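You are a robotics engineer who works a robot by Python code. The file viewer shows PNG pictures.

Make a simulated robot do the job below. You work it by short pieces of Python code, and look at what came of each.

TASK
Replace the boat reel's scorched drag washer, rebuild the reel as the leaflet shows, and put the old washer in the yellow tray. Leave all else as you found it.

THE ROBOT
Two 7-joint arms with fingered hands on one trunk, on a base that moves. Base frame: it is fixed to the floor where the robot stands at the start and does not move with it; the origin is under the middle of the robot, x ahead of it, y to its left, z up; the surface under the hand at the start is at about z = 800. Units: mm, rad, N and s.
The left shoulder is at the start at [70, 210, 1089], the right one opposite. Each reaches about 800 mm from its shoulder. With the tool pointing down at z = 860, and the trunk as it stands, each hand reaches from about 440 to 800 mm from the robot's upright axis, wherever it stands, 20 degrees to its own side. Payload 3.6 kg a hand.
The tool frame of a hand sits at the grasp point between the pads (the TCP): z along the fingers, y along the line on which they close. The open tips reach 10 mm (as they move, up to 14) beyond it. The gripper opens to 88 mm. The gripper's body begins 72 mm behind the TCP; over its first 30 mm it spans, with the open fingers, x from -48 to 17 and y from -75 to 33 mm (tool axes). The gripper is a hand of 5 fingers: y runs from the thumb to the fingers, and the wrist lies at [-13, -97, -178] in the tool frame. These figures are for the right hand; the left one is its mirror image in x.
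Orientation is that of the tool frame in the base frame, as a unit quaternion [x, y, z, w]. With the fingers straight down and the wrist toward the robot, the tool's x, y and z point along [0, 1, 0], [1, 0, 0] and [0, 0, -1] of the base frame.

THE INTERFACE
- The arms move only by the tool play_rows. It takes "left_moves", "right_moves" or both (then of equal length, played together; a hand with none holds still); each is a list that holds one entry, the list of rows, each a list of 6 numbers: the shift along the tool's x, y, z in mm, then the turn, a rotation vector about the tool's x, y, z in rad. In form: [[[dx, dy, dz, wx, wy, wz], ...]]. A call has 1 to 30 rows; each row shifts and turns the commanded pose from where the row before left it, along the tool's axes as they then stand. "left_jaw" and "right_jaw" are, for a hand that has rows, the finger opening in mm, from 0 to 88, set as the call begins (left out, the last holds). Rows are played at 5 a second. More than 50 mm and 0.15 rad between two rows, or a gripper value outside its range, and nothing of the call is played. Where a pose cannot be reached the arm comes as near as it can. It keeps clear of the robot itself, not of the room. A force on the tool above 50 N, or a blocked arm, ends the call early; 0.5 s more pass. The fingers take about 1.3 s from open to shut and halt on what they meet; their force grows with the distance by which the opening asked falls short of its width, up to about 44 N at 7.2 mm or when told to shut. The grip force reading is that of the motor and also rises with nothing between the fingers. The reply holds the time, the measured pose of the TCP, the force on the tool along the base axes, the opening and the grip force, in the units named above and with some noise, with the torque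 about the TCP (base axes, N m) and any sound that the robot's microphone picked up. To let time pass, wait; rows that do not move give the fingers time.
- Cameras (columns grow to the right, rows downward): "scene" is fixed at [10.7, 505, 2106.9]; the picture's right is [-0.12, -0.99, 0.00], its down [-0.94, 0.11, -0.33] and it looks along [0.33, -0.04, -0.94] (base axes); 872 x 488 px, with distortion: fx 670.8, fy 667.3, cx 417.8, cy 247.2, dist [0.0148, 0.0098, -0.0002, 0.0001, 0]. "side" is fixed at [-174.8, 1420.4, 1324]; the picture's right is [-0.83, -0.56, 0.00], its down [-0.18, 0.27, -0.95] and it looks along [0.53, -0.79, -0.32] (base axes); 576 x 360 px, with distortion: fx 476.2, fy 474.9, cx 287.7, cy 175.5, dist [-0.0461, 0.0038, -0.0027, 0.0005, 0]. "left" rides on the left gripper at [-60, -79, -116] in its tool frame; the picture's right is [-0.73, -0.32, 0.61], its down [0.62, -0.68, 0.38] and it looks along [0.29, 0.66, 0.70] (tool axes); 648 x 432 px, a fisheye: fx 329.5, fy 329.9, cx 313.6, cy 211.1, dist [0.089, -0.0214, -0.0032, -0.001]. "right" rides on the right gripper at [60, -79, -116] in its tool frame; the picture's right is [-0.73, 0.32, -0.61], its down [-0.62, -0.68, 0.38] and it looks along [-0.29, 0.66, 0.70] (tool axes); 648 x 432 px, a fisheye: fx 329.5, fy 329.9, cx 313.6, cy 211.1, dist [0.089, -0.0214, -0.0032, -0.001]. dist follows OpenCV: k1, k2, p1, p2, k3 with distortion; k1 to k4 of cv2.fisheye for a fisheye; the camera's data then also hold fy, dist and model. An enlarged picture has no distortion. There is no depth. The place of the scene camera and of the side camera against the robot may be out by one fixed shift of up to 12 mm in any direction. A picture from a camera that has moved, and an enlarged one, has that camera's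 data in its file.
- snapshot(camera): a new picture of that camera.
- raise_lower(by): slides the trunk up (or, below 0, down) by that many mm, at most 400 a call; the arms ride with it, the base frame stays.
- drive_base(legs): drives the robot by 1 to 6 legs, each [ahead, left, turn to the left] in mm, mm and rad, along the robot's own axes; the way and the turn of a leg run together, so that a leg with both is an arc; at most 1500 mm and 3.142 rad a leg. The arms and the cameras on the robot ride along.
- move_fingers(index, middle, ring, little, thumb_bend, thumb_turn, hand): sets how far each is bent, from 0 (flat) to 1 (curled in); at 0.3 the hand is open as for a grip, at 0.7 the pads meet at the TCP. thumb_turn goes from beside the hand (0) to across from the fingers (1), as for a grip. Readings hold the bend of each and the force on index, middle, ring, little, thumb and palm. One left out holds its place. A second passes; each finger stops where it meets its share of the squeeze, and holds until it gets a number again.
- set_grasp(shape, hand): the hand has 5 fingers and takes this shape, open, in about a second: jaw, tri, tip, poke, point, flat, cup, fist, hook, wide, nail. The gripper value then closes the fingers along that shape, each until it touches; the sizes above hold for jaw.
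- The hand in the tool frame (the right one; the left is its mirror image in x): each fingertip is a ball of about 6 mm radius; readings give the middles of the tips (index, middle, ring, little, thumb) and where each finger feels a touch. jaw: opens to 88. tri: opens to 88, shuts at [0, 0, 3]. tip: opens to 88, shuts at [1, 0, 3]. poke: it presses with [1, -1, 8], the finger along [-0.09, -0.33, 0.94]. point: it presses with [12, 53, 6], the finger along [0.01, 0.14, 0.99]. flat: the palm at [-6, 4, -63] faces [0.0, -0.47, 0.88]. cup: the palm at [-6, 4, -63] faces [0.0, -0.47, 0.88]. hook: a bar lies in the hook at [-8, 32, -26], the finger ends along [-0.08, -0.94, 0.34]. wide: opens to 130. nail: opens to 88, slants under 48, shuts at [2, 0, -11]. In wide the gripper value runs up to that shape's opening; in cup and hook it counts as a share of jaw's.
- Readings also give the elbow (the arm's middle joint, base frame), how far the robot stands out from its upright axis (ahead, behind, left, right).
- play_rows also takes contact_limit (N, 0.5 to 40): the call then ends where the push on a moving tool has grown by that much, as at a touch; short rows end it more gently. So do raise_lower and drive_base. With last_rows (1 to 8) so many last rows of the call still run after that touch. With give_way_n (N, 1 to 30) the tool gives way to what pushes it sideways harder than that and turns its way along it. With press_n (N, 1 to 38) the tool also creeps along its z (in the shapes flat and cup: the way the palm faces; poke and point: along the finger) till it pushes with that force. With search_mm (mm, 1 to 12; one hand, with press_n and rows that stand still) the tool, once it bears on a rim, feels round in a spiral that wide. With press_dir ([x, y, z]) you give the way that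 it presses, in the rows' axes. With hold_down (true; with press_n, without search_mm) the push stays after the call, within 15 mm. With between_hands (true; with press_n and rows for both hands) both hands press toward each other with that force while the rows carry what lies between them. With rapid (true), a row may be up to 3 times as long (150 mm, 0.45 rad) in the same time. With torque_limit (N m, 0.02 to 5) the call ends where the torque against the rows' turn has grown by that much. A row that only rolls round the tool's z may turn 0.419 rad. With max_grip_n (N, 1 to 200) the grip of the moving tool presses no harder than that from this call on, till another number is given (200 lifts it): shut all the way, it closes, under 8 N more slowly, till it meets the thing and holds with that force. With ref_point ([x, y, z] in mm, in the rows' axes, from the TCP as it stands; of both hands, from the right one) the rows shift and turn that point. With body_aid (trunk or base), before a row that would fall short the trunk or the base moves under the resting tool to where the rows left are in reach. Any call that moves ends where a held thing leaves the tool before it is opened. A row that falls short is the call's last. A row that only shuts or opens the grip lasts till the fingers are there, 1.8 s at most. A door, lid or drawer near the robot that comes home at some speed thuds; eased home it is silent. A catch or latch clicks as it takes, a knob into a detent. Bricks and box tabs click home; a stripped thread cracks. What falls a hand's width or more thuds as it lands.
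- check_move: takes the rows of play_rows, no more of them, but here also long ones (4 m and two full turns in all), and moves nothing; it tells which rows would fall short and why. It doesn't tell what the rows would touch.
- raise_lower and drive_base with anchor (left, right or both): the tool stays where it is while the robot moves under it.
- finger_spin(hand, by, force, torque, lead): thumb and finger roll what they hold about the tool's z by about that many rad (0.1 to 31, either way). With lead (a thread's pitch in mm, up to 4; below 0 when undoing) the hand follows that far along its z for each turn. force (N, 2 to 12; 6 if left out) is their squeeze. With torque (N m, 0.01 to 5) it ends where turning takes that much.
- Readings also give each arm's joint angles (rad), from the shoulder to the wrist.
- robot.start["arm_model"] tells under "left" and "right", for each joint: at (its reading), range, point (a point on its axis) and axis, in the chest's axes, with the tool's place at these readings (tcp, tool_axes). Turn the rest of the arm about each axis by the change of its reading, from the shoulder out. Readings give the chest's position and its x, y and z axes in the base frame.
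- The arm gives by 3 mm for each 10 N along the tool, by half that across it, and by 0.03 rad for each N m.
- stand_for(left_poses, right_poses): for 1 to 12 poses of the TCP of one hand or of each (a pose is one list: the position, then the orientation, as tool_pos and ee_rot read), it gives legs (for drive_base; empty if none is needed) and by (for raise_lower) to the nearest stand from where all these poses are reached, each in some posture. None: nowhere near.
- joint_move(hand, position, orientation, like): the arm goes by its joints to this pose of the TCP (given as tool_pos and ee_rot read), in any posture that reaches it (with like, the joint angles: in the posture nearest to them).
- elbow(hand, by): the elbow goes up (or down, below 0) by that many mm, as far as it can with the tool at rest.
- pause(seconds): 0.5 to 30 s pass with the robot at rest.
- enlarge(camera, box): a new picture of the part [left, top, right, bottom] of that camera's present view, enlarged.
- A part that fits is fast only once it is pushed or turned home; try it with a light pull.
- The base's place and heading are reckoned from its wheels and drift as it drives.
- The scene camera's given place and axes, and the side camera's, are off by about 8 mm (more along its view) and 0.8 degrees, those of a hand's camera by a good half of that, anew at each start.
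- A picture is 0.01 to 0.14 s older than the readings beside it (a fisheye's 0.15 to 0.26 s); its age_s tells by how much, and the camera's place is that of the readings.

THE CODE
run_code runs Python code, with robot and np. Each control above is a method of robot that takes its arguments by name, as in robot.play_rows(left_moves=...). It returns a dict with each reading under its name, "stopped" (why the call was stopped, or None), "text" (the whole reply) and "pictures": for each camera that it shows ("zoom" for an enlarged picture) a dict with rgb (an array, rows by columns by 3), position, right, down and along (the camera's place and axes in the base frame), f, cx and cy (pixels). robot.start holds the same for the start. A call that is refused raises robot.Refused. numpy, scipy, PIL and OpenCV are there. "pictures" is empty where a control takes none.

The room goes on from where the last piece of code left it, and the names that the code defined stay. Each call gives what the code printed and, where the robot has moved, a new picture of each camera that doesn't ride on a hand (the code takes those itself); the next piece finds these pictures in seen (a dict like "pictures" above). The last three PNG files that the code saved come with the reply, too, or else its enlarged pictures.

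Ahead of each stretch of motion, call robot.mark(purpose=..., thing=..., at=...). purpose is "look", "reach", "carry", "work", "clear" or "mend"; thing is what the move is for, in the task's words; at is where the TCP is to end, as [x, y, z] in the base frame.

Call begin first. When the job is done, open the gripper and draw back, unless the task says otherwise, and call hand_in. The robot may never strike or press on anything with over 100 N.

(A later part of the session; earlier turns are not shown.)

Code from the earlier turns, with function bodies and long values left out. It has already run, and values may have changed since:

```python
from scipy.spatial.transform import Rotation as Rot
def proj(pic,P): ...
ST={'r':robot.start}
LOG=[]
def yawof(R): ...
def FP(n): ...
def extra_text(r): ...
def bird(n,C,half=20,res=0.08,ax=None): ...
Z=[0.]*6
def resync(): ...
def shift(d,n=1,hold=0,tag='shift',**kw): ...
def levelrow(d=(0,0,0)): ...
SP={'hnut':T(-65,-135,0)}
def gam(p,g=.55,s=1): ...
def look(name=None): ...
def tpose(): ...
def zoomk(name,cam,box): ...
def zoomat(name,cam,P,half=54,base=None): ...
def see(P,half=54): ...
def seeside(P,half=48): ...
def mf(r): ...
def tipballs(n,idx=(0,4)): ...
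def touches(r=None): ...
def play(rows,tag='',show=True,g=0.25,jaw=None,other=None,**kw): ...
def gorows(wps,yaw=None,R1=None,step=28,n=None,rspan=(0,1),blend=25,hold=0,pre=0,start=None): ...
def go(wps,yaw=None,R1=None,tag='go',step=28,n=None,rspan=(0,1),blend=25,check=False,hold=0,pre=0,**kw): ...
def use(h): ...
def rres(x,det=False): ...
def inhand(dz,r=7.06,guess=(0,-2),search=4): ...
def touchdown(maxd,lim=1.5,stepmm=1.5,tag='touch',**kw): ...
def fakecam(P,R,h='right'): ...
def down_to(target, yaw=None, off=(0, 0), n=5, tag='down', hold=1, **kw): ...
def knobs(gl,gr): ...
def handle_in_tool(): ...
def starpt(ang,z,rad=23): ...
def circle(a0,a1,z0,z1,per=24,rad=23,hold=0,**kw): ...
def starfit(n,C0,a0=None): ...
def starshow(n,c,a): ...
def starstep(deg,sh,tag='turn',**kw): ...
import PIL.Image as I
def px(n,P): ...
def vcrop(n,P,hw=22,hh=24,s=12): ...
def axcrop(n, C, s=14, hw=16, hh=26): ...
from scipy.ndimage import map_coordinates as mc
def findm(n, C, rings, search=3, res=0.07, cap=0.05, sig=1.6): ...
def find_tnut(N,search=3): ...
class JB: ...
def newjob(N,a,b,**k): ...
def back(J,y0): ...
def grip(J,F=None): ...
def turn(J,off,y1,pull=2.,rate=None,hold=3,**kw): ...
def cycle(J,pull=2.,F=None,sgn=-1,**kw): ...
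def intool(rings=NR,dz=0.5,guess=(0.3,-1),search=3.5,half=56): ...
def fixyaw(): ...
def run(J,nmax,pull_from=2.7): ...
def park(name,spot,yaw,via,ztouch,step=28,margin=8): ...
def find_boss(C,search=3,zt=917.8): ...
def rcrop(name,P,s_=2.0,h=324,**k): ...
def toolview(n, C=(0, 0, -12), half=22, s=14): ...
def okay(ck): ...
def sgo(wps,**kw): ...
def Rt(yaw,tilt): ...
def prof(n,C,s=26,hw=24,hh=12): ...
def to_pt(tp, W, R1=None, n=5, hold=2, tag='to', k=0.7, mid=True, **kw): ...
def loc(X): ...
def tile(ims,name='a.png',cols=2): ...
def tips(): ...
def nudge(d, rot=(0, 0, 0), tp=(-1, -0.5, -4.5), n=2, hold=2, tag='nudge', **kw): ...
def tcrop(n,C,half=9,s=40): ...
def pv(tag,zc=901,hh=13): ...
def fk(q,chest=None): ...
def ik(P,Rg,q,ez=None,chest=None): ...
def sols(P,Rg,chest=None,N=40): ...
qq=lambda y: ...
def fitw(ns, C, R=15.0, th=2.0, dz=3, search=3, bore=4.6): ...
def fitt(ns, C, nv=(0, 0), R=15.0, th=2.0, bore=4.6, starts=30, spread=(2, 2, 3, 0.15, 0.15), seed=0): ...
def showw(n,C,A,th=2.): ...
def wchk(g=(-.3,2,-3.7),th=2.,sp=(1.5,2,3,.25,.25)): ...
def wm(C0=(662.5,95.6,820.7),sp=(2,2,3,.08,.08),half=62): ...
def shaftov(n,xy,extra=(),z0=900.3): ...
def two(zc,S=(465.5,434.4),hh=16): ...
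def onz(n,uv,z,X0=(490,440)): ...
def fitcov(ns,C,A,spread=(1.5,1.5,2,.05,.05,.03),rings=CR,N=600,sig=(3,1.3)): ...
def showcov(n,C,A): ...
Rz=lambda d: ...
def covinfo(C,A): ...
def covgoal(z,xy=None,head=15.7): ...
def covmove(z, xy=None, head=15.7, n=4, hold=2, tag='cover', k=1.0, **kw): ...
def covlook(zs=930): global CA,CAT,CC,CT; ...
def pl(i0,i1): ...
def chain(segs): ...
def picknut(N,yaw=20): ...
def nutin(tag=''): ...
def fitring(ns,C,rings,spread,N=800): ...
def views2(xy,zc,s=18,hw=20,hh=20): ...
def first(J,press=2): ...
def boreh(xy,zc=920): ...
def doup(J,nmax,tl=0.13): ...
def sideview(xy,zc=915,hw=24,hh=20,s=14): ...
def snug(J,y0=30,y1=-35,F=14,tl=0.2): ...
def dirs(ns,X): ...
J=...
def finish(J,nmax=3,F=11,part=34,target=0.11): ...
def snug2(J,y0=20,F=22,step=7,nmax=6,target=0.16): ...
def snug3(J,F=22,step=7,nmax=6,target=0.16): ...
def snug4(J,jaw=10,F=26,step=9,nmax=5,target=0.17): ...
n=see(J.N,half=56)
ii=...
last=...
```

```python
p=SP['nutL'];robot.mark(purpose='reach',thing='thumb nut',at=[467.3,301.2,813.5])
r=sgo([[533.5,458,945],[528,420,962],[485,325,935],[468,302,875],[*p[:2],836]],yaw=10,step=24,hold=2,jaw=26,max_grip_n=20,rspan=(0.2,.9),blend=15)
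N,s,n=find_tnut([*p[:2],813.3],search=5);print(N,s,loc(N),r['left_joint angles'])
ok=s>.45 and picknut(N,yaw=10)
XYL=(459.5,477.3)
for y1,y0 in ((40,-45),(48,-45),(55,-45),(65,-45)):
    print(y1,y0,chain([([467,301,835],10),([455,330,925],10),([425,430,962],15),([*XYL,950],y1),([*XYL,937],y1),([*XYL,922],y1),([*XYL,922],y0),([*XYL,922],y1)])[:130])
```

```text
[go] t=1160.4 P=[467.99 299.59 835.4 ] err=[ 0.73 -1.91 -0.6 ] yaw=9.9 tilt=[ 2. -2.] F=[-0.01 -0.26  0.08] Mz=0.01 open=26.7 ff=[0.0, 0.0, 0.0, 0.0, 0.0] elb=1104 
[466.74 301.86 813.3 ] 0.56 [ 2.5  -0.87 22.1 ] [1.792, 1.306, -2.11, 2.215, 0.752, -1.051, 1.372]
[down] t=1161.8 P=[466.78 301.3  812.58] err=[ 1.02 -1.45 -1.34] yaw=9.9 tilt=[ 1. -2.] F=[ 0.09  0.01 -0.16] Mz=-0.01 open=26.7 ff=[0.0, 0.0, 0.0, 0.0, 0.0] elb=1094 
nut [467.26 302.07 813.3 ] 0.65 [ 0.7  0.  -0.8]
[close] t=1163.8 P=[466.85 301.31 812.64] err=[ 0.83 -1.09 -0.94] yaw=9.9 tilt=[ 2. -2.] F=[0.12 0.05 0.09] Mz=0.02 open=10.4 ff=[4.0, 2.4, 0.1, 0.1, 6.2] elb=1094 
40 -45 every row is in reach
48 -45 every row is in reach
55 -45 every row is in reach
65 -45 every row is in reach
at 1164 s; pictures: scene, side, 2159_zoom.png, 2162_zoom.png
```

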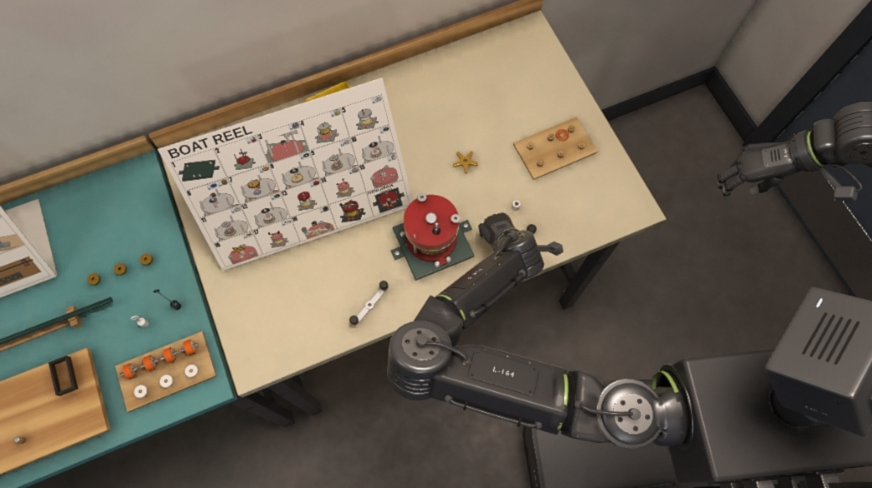

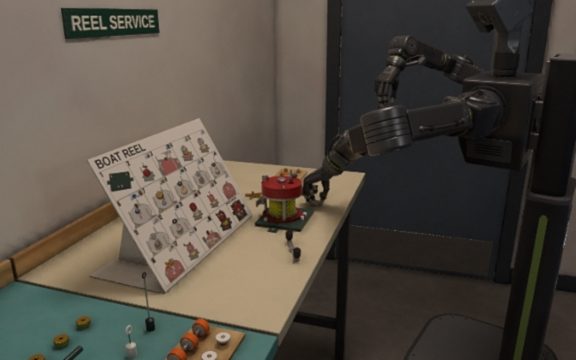

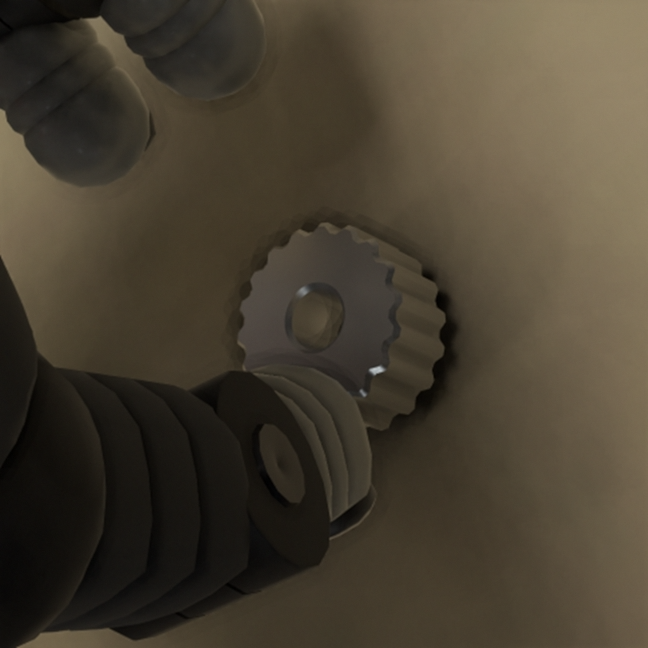

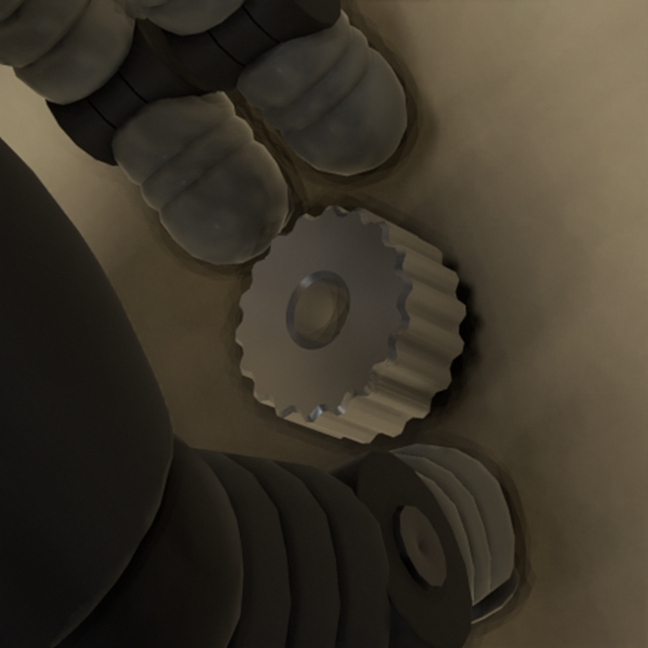

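```python
robot.mark(purpose='carry',thing='thumb nut',at=[*XYL,924])
wps=[[467,301.5,840],[455,330,925],[428,425,964],[450,474,958],[XYL[0]-.2,XYL[1]-.6,950],[XYL[0]-.2,XYL[1]-.6,937]]
for yw,rs in ((66,(0.6,.95)),(60,(0.6,.95)),(50,(0.5,.95)),(40,(.3,.95))):
    ck=go(wps,yaw=yw,step=20,rspan=rs,blend=15,check=True);print(yw,ck[:150])
    if okay(ck): break
r=sgo(wps,yaw=yw,step=20,hold=2,rspan=rs,blend=15);print(r['left_joint angles'])
n2,rn=views2(XYL,925);dirs([rn,n2],[*XYL,925])
```

```text
66 every row is in reach
[go] t=1171.1 P=[460.3  476.37 935.81] err=[ 1.   -0.33 -1.19] yaw=66.3 tilt=[ 2. -0.] F=[ 0.09  0.46 -0.09] Mz=-0.01 open=9.4 ff=[4.2, 3.4, 0.0, 0.0, 6.9] elb=1240 
[-0.33, 2.14, 0.033, 1.955, 1.281, -1.173, 1.862]
R506 d [0.18 0.98] e [ 0.98 -0.18] tan 0.38
L507 d [-0.23  0.97] e [0.97 0.23] tan 1.26
at 1171 s; pictures: scene, side, b.png
```

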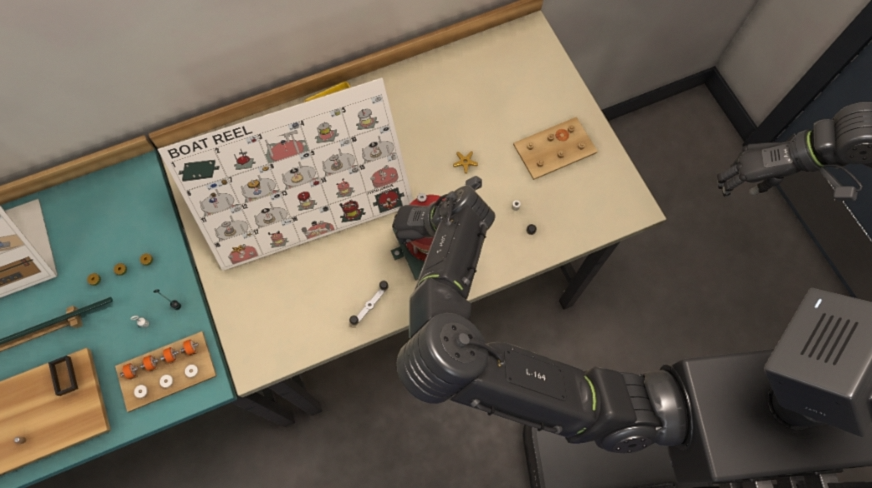

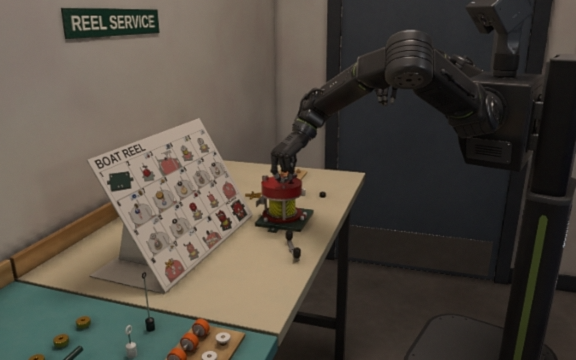

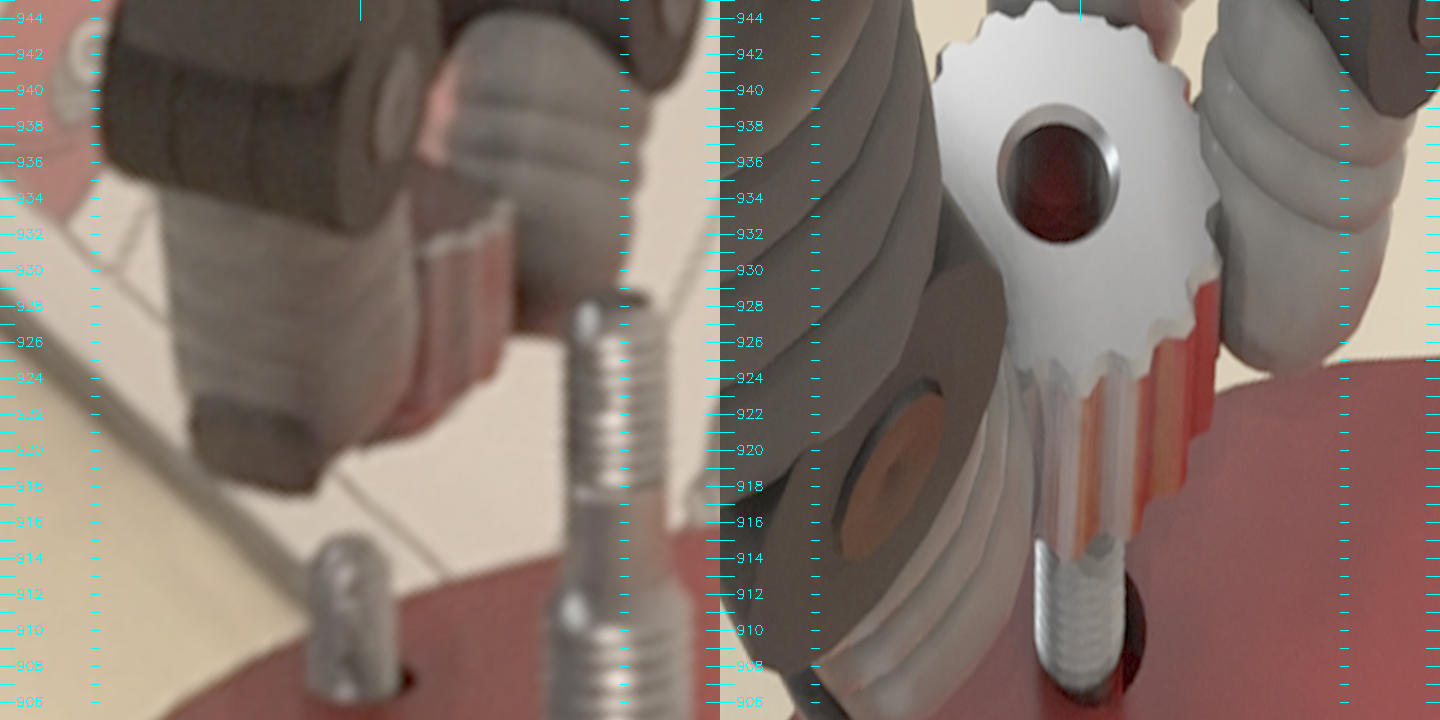

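```python
r=shift([0.75,1.3,-3.5],n=2,hold=2)
n2,rn=views2(XYL,920)
```

```text
[shift] t=1172.0 P=[460.19 477.05 932.6 ] err=[-0.11 -0.87 -0.6 ] yaw=66.2 tilt=[ 0. -1.] F=[ 0.04 -0.47 -0.32] Mz=0.0 open=9.4 ff=[4.2, 3.4, 0.0, 0.0, 6.9] elb=1239
at 1172 s; pictures: scene, side, b.png
```

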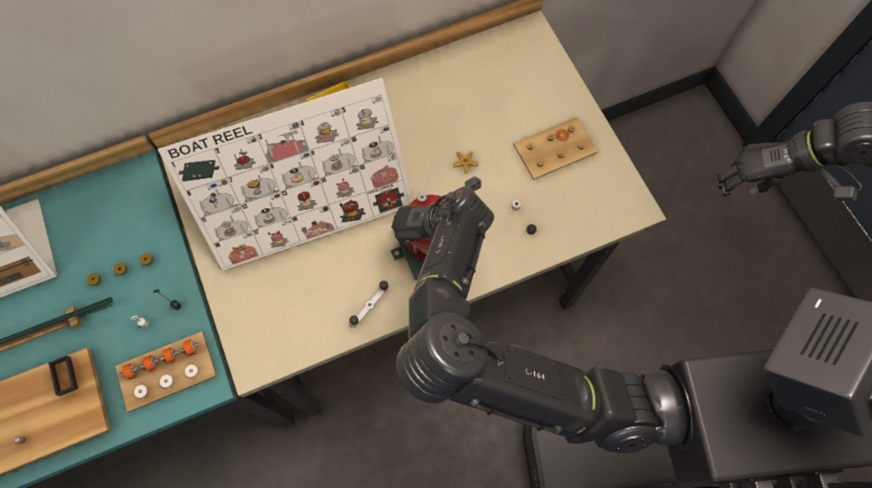

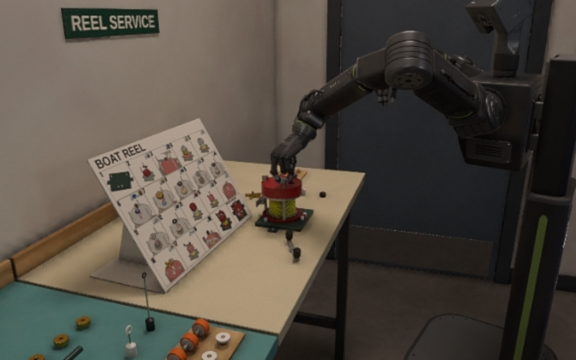

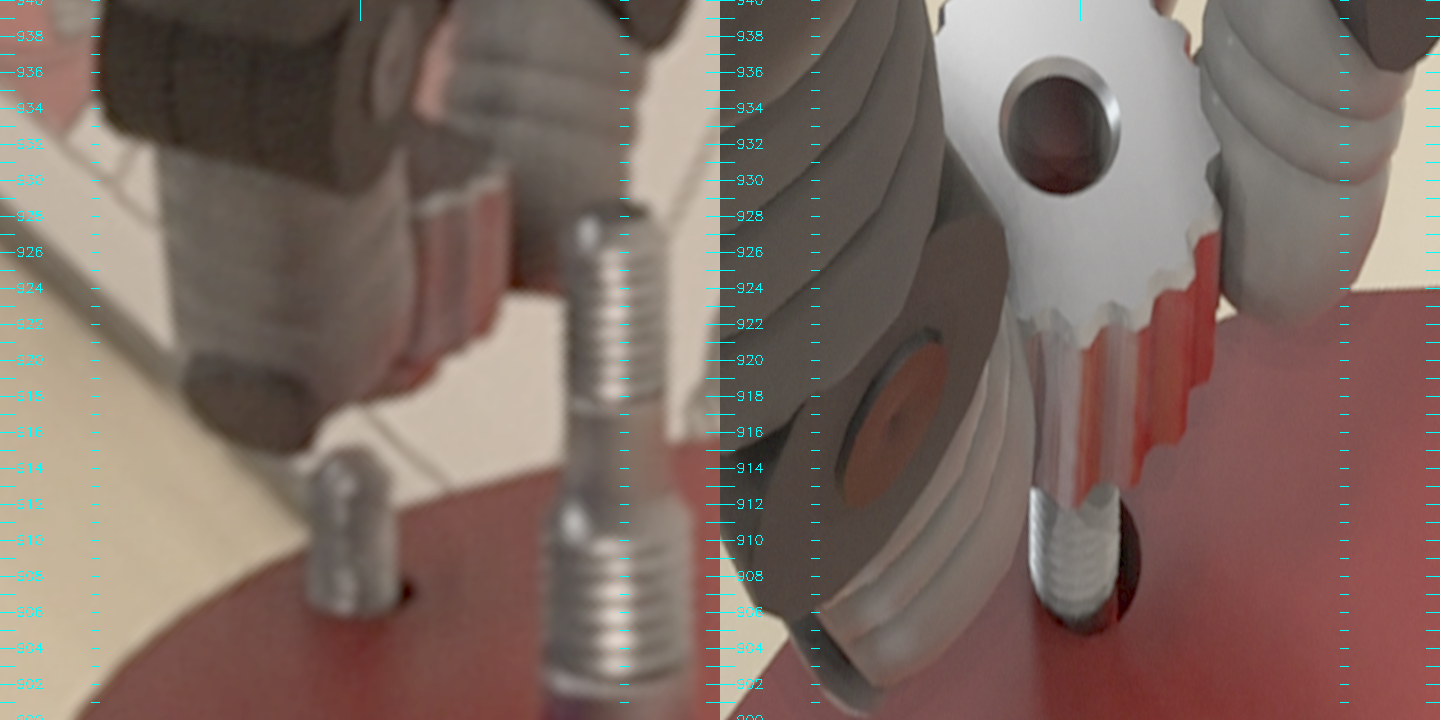

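```python
r=shift([0.7,0.1,-3],n=2)
r=shift([0,0,-8],n=6,tag='touch',contact_limit=1.2)
P,R=tpose()
if P[2]<925.5:
    robot.mark(purpose='work',thing='thumb nut',at=[float(P[0]),float(P[1]),921.0])
    Nn=P+R@[0,.6,0];J=newjob([Nn[0],Nn[1],923.3],-45,68,o=np.array([0,.6,0]),w=24,pitch=0.8)
    r=first(J)
n2,rn=views2(XYL,918)
print(chain([(ST['cmd'][0],68),(ST['cmd'][0],-45)]))
```

```text
[shift] t=1172.7 P=[461.17 477.77 929.82] err=[ 0.2  -0.02 -0.24] yaw=66.1 tilt=[-0. -0.] F=[-0.7  0.   0.3] Mz=0.0 open=9.4 ff=[4.3, 3.3, 0.0, 0.0, 6.8] elb=1235 
[touch] t=1174.4 P=[461.48 478.29 923.75] err=[0.45 0.5  1.76] yaw=66.2 tilt=[-0. -1.] F=[-0.4  1.1 -2.1] Mz=0.02 open=9.3 ff=[4.1, 3.9, 0.1, 0.0, 6.5] elb=1232 ["stopped in row 6 (left hand): the force on the tool changed by as much as was asked; the commanded pose now lies on the row's line, as far along as the tool got"]
[start] t=1177.0 P=[461.04 476.73 921.63] err=[-0.25 -2.53 -2.13] yaw=-45.5 tilt=[ 4. -5.] F=[-6.15 -2.93  2.29] Mz=0.04 open=9.0 ff=[5.6, 1.9, 0.1, 0.0, 8.3] elb=1072 
turned -0.31031002795863166 [0.421, 1.485, -0.314, 1.501, 1.981, -1.239, -0.894]
every row is in reach
at 1177 s; pictures: scene, side, b.png
```

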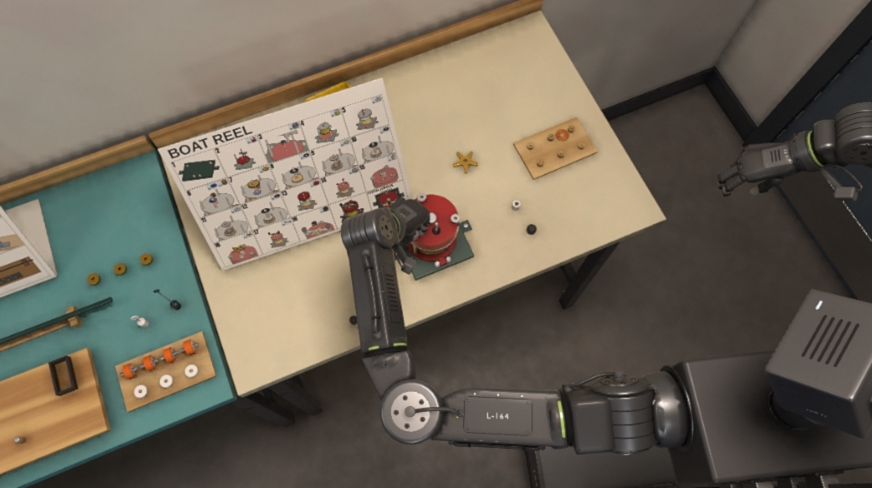

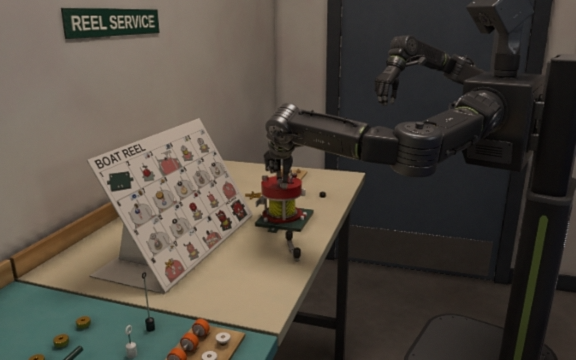

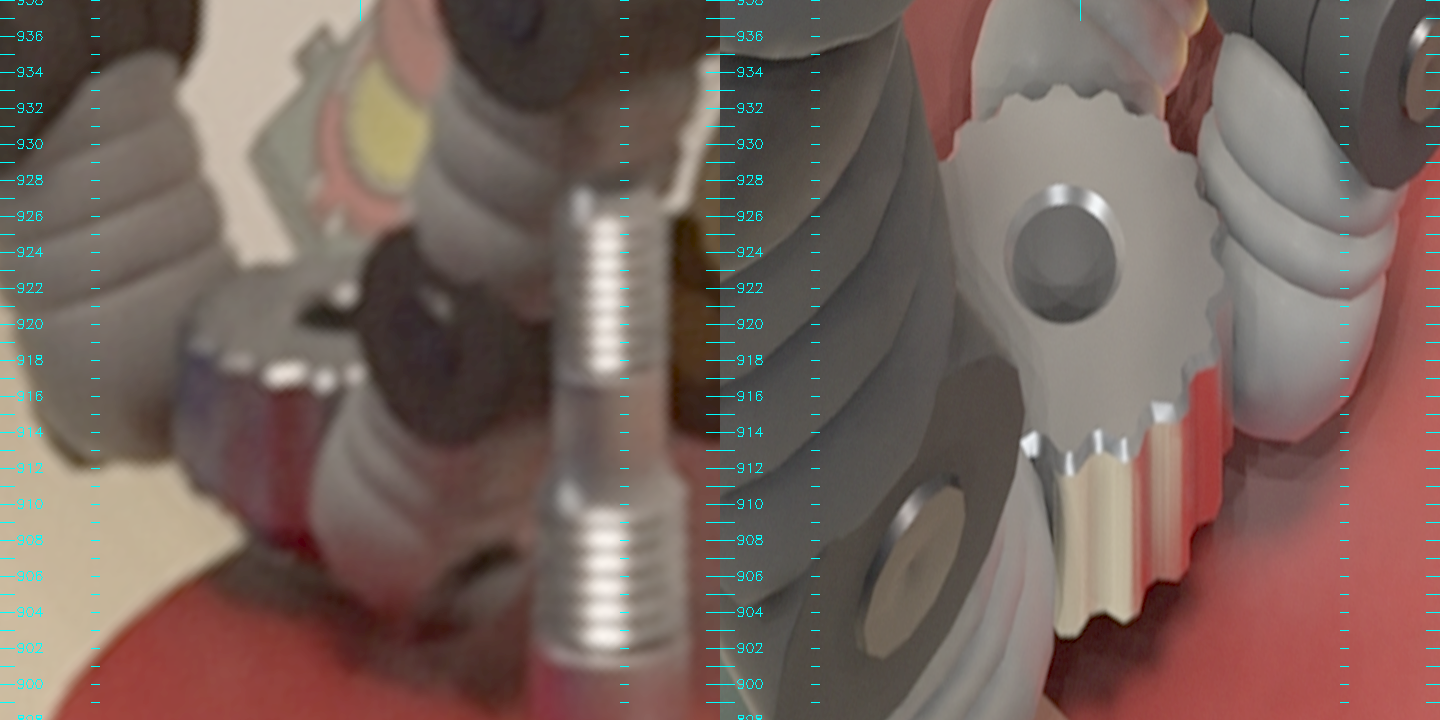

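```python
def doup(J,nmax,tl=0.11):
    for i in range(nmax):
        s=cycle(J,pull=0,sgn=+1,torque_limit=tl);fixyaw();F=mf(ST['r'])
        J.eb=np.clip(J.eb+0.18*np.r_[F[:2],0],-2.2,2.2)
        if s not in('ok','side') or extra_text(ST['r']) or np.linalg.norm(F[:2])>6.5: break
        if abs(ST['r']['left_moment'][2])>0.09: s='torque';break
    print(s,J.eb);return s
J.N[:2]=[460.3,478];J.N[2]=923.0;J.eb=np.array([-.8,-.4,-0.8]);J.find=lambda N:find_tnut(N,search=4.5)
SV=[sideview(XYL)]
s=doup(J,3)
SV.append(sideview(XYL));I.fromarray(np.hstack(SV)).save('a.png')
```

```text
nut [458.8 478.9 923. ] s=0.71 off=[ 1.2 -1.4 -1.8] | open 11.0 ff (3.5, 3.5, 7.7) F [-0.7, -1.8, 0.3]
   t=1183.1 turned -0.62 F=[-0.11  2.28  0.47] Mz=0.02 open 10.1 ff (4.3, 4.4, 7.8) err [ 1.2  1.5 -1. ] elb 1080
  nut [457.7 477.5 922.7] s=0.68 off=[ 0.5 -1.9 -0.6] | open 14.0 ff (1.4, 2.8, 4.1) F [-0.3, 0.4, -0.1]
   t=1190.3 turned -0.94 F=[0.18 1.17 0.93] Mz=0.03 open 12.6 ff (3.0, 5.6, 7.2) err [ 1.7  0.7 -0.7] elb 1085
  nut [457.2 477.1 922.5] s=0.77 off=[-0.1 -0.7 -0. ] | open 11.8 ff (1.3, 2.3, 5.8) F [-0.9, -2.6, 0.3]
   t=1198.6 turned -1.25 F=[0.54 1.34 1.02] Mz=0.02 open 11.8 ff (3.0, 5.0, 6.2) err [1.7 2.6 0.4] elb 1080
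ok [-0.69  0.46 -0.8 ]
at 1199 s; pictures: scene, side, a.png
```

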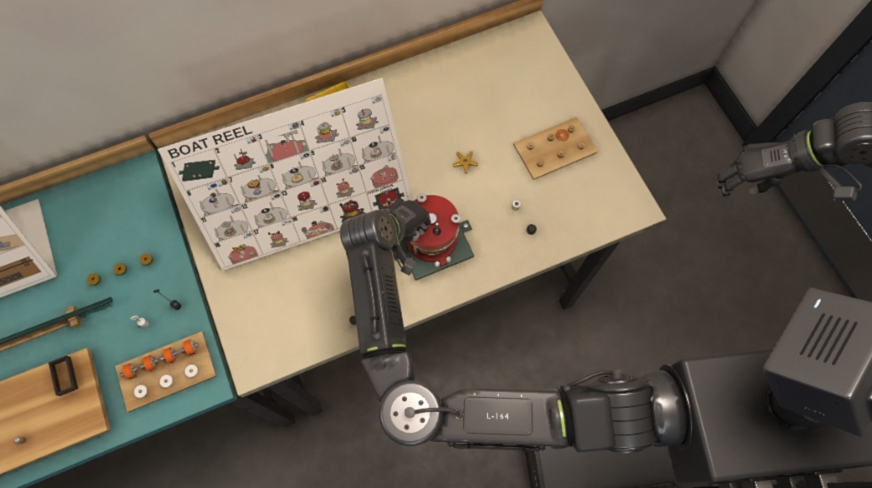

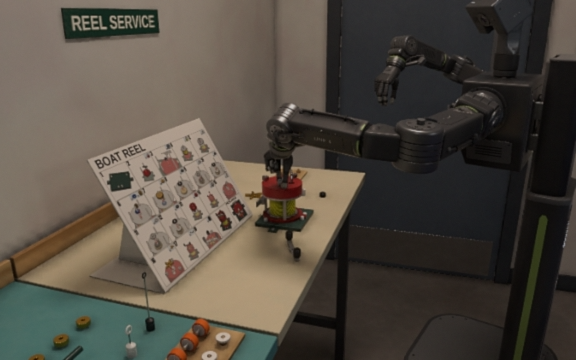

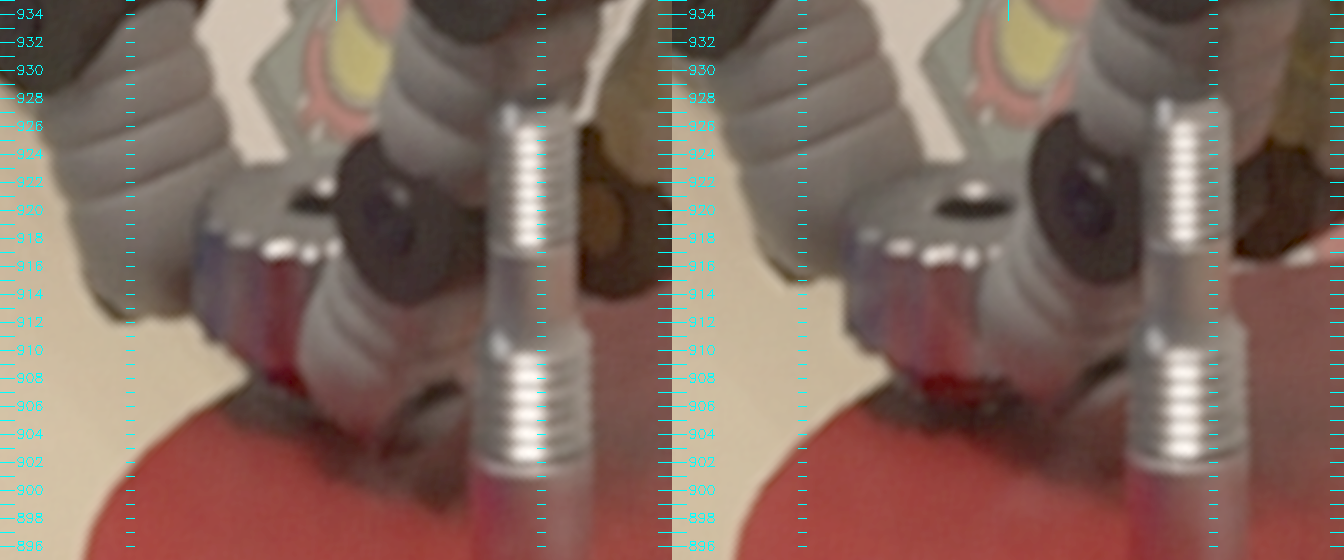

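```python
J.eb[2]=-0.3
s=doup(J,6)
SV=SV[-1:]+[sideview(XYL)];I.fromarray(np.hstack(SV)).save('a.png')
```

```text
nut [457.5 476.8 922.2] s=0.71 off=[-1.2 -1.2  0.9] | open 13.5 ff (2.9, 2.9, 5.5) F [0.0, -0.7, -0.7]
   t=1205.5 turned -1.57 F=[-0.86  0.47  0.48] Mz=0.02 open 13.9 ff (3.1, 4.7, 6.6) err [ 1.4  1.8 -0.5] elb 1079
  nut [459.1 478.  922. ] s=0.8 off=[0.3 1.6 0.5] | open 12.1 ff (2.5, 2.8, 4.7) F [1.2, -0.2, 0.3]
   t=1213.6 turned -1.88 F=[1.63 0.13 0.43] Mz=0.03 open 10.0 ff (6.3, 6.1, 7.0) err [1.6 0.8 0.2] elb 1082
  nut [457.4 477.3 921.7] s=0.68 off=[ 1.5 -1.3 -0.6] | open 12.0 ff (4.3, 3.4, 6.6) F [1.8, -0.8, 0.1]
   t=1221.2 turned -2.19 F=[-1.91 -1.82  0.31] Mz=-0.01 open 10.6 ff (4.5, 5.0, 7.1) err [-0.5 -0.9 -0.4] elb 1086
  nut [456.2 477.7 921.5] s=0.74 off=[ 0.7 -0.1 -0.1] | open 11.9 ff (2.3, 4.1, 5.1) F [0.3, 0.2, 0.4]
   t=1228.7 turned -2.51 F=[1.14 0.46 1.4 ] Mz=0.04 open 13.3 ff (3.7, 5.9, 7.2) err [1.6 0.5 0.2] elb 1086
  nut [455.3 478.4 921.2] s=0.7 off=[ 0.6  0.6 -0.2] | open 11.4 ff (2.9, 4.4, 5.6) F [1.4, 1.3, 0.9]
   t=1236.4 turned -2.82 F=[4.83 2.32 0.44] Mz=0.02 open 8.5 ff (5.7, 8.6, 7.4) err [ 3.1  0.4 -0.5] elb 1092
  nut [455.7 476.7 921. ] s=0.74 off=[-0.7 -0.1 -0.9] | open 10.8 ff (4.2, 1.7, 5.0) F [0.0, 0.3, 0.2]
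   t=1244.4 turned -3.13 F=[-2.95 -0.48  0.32] Mz=-0.01 open 7.5 ff (4.4, 2.3, 5.7) err [ 0.4 -0.  -1.8] elb 1085
ok [-0.35  0.66 -0.3 ]
at 1244 s; pictures: scene, side, a.png
```

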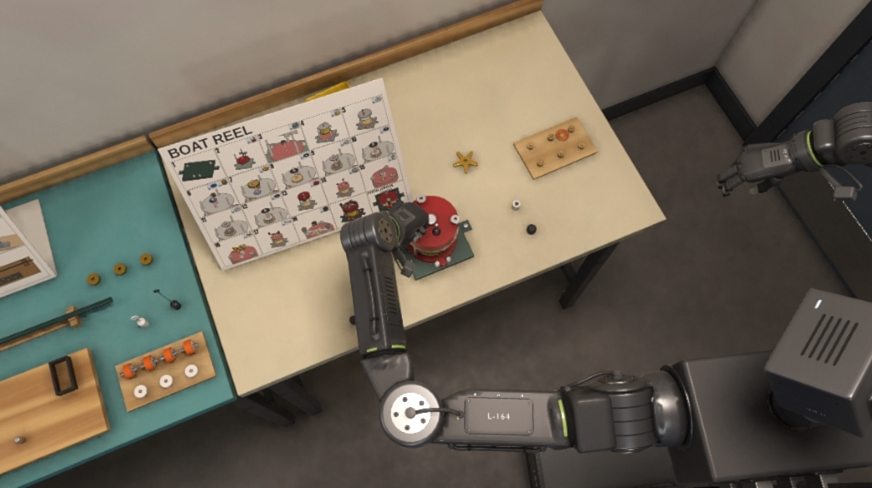

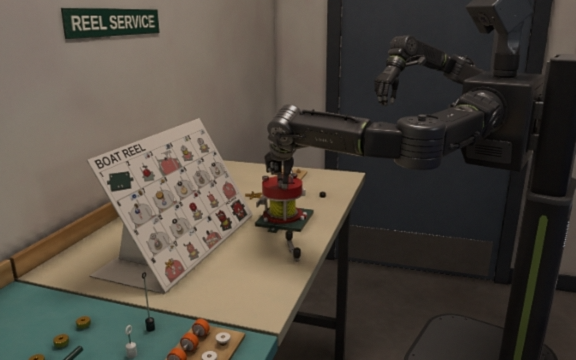

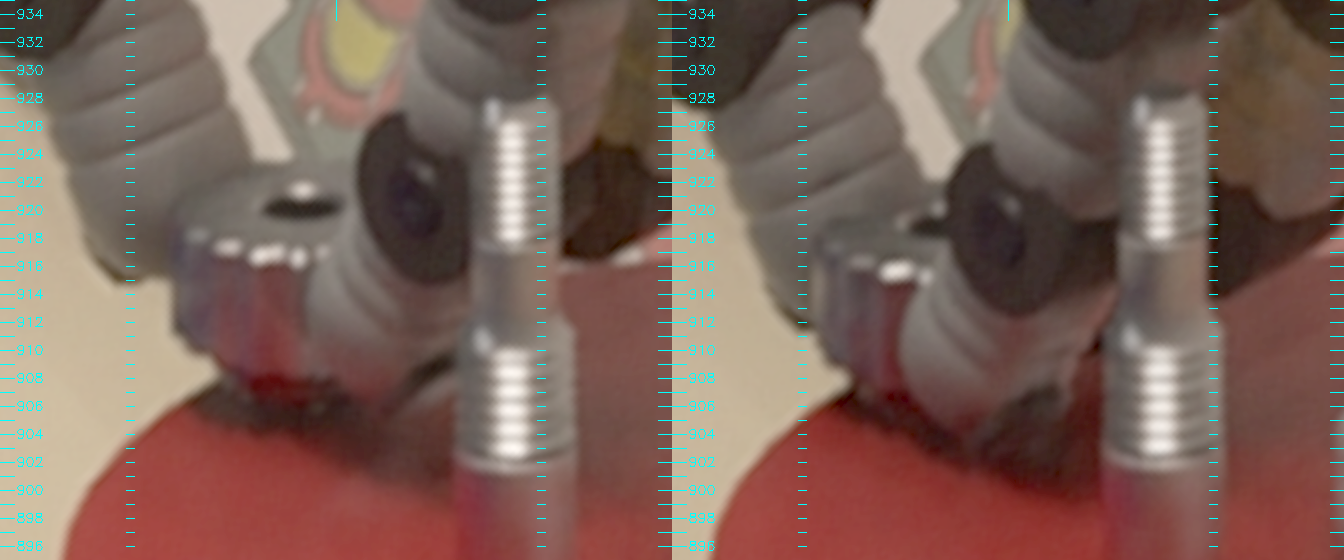

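```python
J.eb=np.zeros(3)
def finish(J,nmax=3,F=11,part=29,target=0.1,fine=3.4):
    for k in range(nmax):
        r=back(J,J.b);off=grip(J,F)
        if off is None: return 'lost'
        y=J.b;first_=True;ft=ST['r']['left_fingertips'];a0=ft[1][1]-ft[0][1]
        while y>J.a+1:
            y=max(J.a,y-(part*1.3 if abs(J.turned)<fine else part*.66))
            r=turn(J,off if first_ else np.zeros(3),y,pull=0,rate=0.16,hold=1,torque_limit=0.13);fixyaw();first_=False
            ft=r['left_fingertips'];asym=ft[1][1]-ft[0][1]-a0;Mz=r['left_moment'][2];print('      yaw',round(np.degrees(yawof(tpose()[1]))),'asym',round(asym,1))
            if r['stopped']: print(r['stopped']);return 'stop'
            if Mz>=target: return 'tight'
            if abs(asym)>4 or np.linalg.norm(mf(r)[:2])>4.5: return 'walk'
    return 'more'
print(finish(J,2))
SV=SV[-1:]+[sideview(XYL)];I.fromarray(np.hstack(SV)).save('a.png')
```

```text
nut [455.4 478.2 920.7] s=0.76 off=[-0.2  0.5 -1.1] | open 9.2 ff (5.7, 4.3, 10.2) F [0.0, -1.7, -0.3]
   t=1251.2 turned -3.24 F=[-0.7 -1.7 -0.4] Mz=0.01 open 9.1 ff (6.1, 4.9, 10.9) err [ 0.4  0.9 -1.7] elb 1254
      yaw 30 asym -1.0
   t=1253.5 turned -3.34 F=[-0.2 -1.5  0.7] Mz=0.02 open 10.2 ff (6.4, 5.3, 10.4) err [ 0.2  0.5 -1. ] elb 1196
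      yaw -7 asym -0.3
   t=1255.2 turned -3.45 F=[ 0.8 -0.1 -0.2] Mz=0.06 open 10.3 ff (5.9, 8.0, 10.5) err [ 0.5  0.4 -0.9] elb 1091
      yaw -45 asym 1.4
  nut [456.3 478.3 920.5] s=0.74 off=[-0.8  0.3  0.9] | open 12.2 ff (5.7, 4.9, 9.5) F [-0.5, -0.8, 0.2]
   t=1261.7 turned -3.50 F=[-1.3  0.4 -0.7] Mz=0.04 open 10.1 ff (4.6, 5.0, 9.1) err [-0.9  0.7 -1. ] elb 1263
      yaw 49 asym -0.8
   t=1263.4 turned -3.55 F=[-1.3  0.4  0.5] Mz=0.06 open 11.1 ff (5.7, 7.3, 10.3) err [-0.3  0.2 -0.6] elb 1262
      yaw 30 asym -1.0
   t=1264.9 turned -3.61 F=[0.1 2.9 0. ] Mz=0.01 open 11.5 ff (6.9, 4.7, 8.4) err [ 0.3  0.9 -0.3] elb 1259
      yaw 11 asym -3.0
   t=1266.2 turned -3.66 F=[ 0.7  4.3 -0.2] Mz=-0.01 open 10.8 ff (7.6, 5.3, 7.9) err [0.  0.6 1.2] elb 1190
      yaw -8 asym -4.5
walk
at 1266 s; pictures: scene, side, a.png
```

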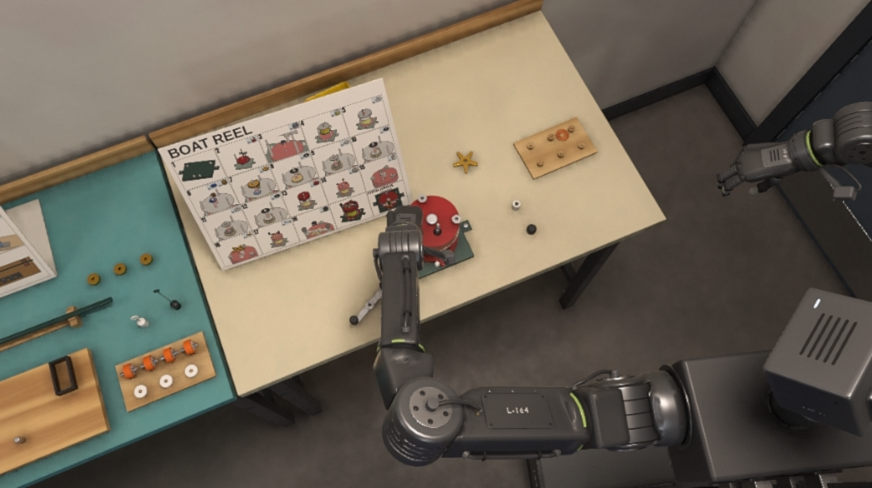

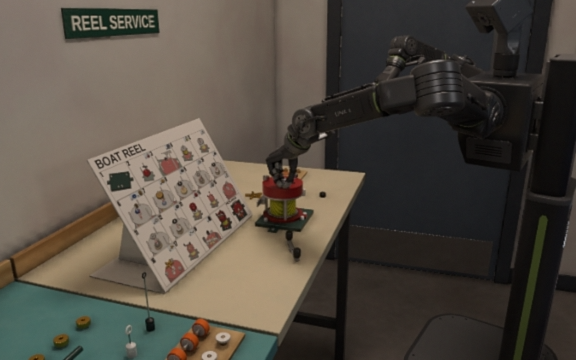

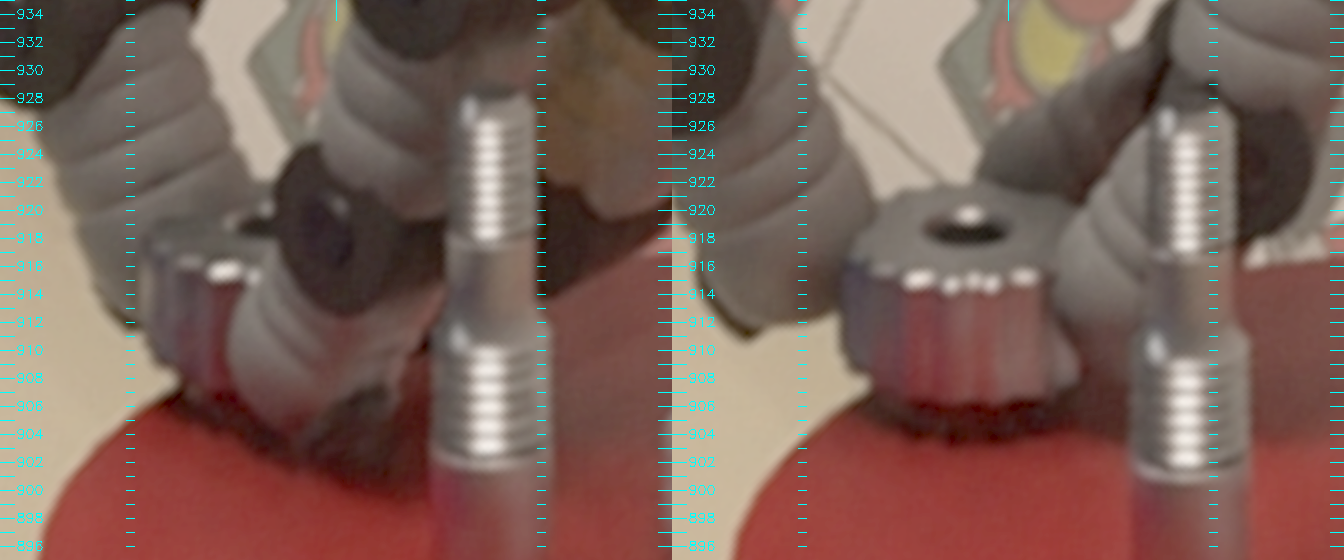

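```python
def knurl(n,N,teeth=18):
    q=FP(n);a=np.radians(np.arange(0,360,1.));L=np.log(np.asarray(q['rgb']).astype(np.float32)+12);out=0;prof_=[]
    for rr in (8.3,8.55,8.8):
        uv=proj(q,np.array(N)+rr*np.c_[np.cos(a),np.sin(a),0*a]);v=np.stack([mc(L[...,k],[uv[:,1],uv[:,0]],order=1) for k in range(3)],-1)
        uv0=proj(q,np.array(N)+7.2*np.c_[np.cos(a),np.sin(a),0*a]);v0=np.stack([mc(L[...,k],[uv0[:,1],uv0[:,0]],order=1) for k in range(3)],-1)
        d=np.tanh(np.linalg.norm(v-v0,axis=1)/.25);from scipy.ndimage import uniform_filter1d as uf
        d=d-uf(d,20,mode='wrap');out=out+(d*np.exp(1j*teeth*a)).mean()
    return round(float(np.degrees(np.angle(out))/teeth%(360/teeth)),1),round(abs(out),3)
def nutlook(J,search=3):
    N,s,n=find_tnut(J.N,search=search);J.N[:2]=N[:2];k=knurl(n,N);print('  nut',np.round(N,1),s,'tool',np.round(loc(N),1),'knurl',k,'yaw',round(np.degrees(yawof(tpose()[1])),1))
    im=gam(np.clip(bird(n,N,half=12,res=.06),0,255).astype(np.uint8));return im
J.N[2]=920.5
r=back(J,45);ims=[nutlook(J,5)]
off=grip(J,11);ims.append(nutlook(J))
r=turn(J,off,33,pull=0,rate=0.06,hold=0,torque_limit=0.13);fixyaw();ims.append(nutlook(J))
I.fromarray(np.hstack(ims)).save('a.png')
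```

```text
nut [456.3 477.7 920.5] 0.7 tool [-0.3  0.   0.5] knurl (2.0, np.float64(0.49)) yaw 45.1
  nut [456.3 477.7 920.5] s=0.69 off=[-0.3 -0.6  0.5] | open 10.7 ff (4.3, 3.0, 6.9) F [-1.5, -0.2, 0.4]
  nut [456.4 477.5 920.5] 0.62 tool [-0.8  0.1  0.1] knurl (2.7, np.float64(0.361)) yaw 45.1
   t=1273.0 turned -3.69 F=[-2.2  0.4 -0.3] Mz=0.02 open 9.5 ff (4.9, 3.0, 7.5) err [-0.5  0.3 -0.1] elb 1256
  nut [456.6 477.3 920.5] 0.55 tool [-0.7  0.4  0.6] knurl (2.3, np.float64(0.296)) yaw 33.3
at 1273 s; pictures: scene, side, a.png
```

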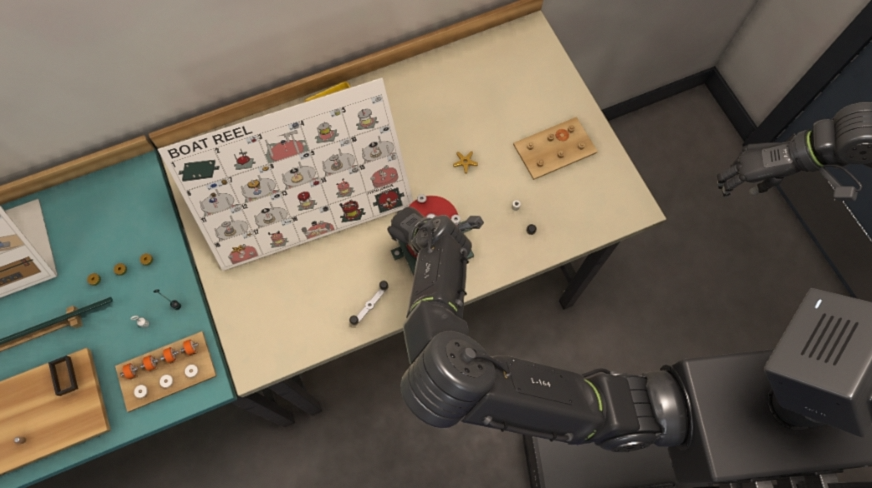

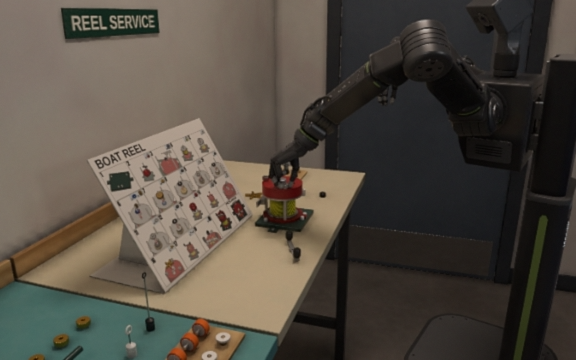

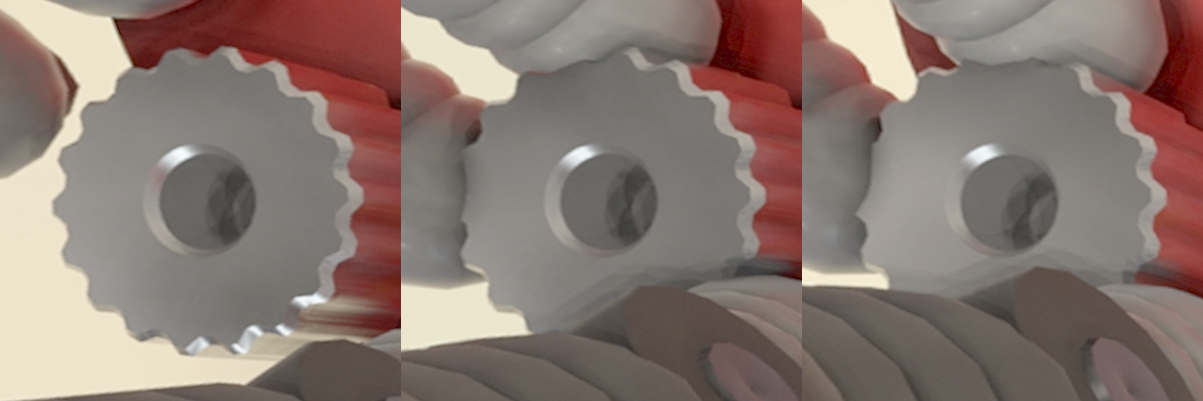

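```python
def twist(J,deg=32,n=2,tl=0.16):
    N,s,nn_=find_tnut(J.N,search=3);P,R=tpose();c,Q=ST['cmd'];pv_=c+(N-P)
    d=-np.radians(deg);rows=[];p=c.copy();Rr=Q.copy();pv_[2]=c[2]
    for i in range(1,n+1):
        pn=pv_+Rot.from_rotvec([0,0,d*i/n]).apply(c-pv_);rv=np.array([0,0,-d/n]);rows.append([*map(float,Rr.T@(pn-p)),*map(float,rv)]);p=pn;Rr=Rr@Rot.from_rotvec(rv).as_matrix()
    r=play(rows,tag='twist',g=0,torque_limit=tl);fixyaw();ft=r['left_fingertips'];print('   asym',round(ft[1][1]-ft[0][1],1));return r
r=twist(J,deg=31,n=2,tl=0.12);ims=ims[-1:]+[nutlook(J)]
I.fromarray(np.hstack(ims)).save('a.png')
```

```text
[twist] t=1274.1 P=[456.71 479.49 920.75] err=[ 0.17  1.77 -0.44] yaw=2.2 tilt=[-2. -4.] F=[ 0.4  3.8 -0.5] Mz=0.06 open=9.7 ff=[7.4, 5.1, 0.1, 0.0, 8.6] elb=1225 
   asym -3.8
  nut [458.  477.4 920.5] 0.6 tool [-2.1  1.2  0.3] knurl (19.9, np.float64(0.286)) yaw 2.2
at 1274 s; pictures: scene, side, a.png
```

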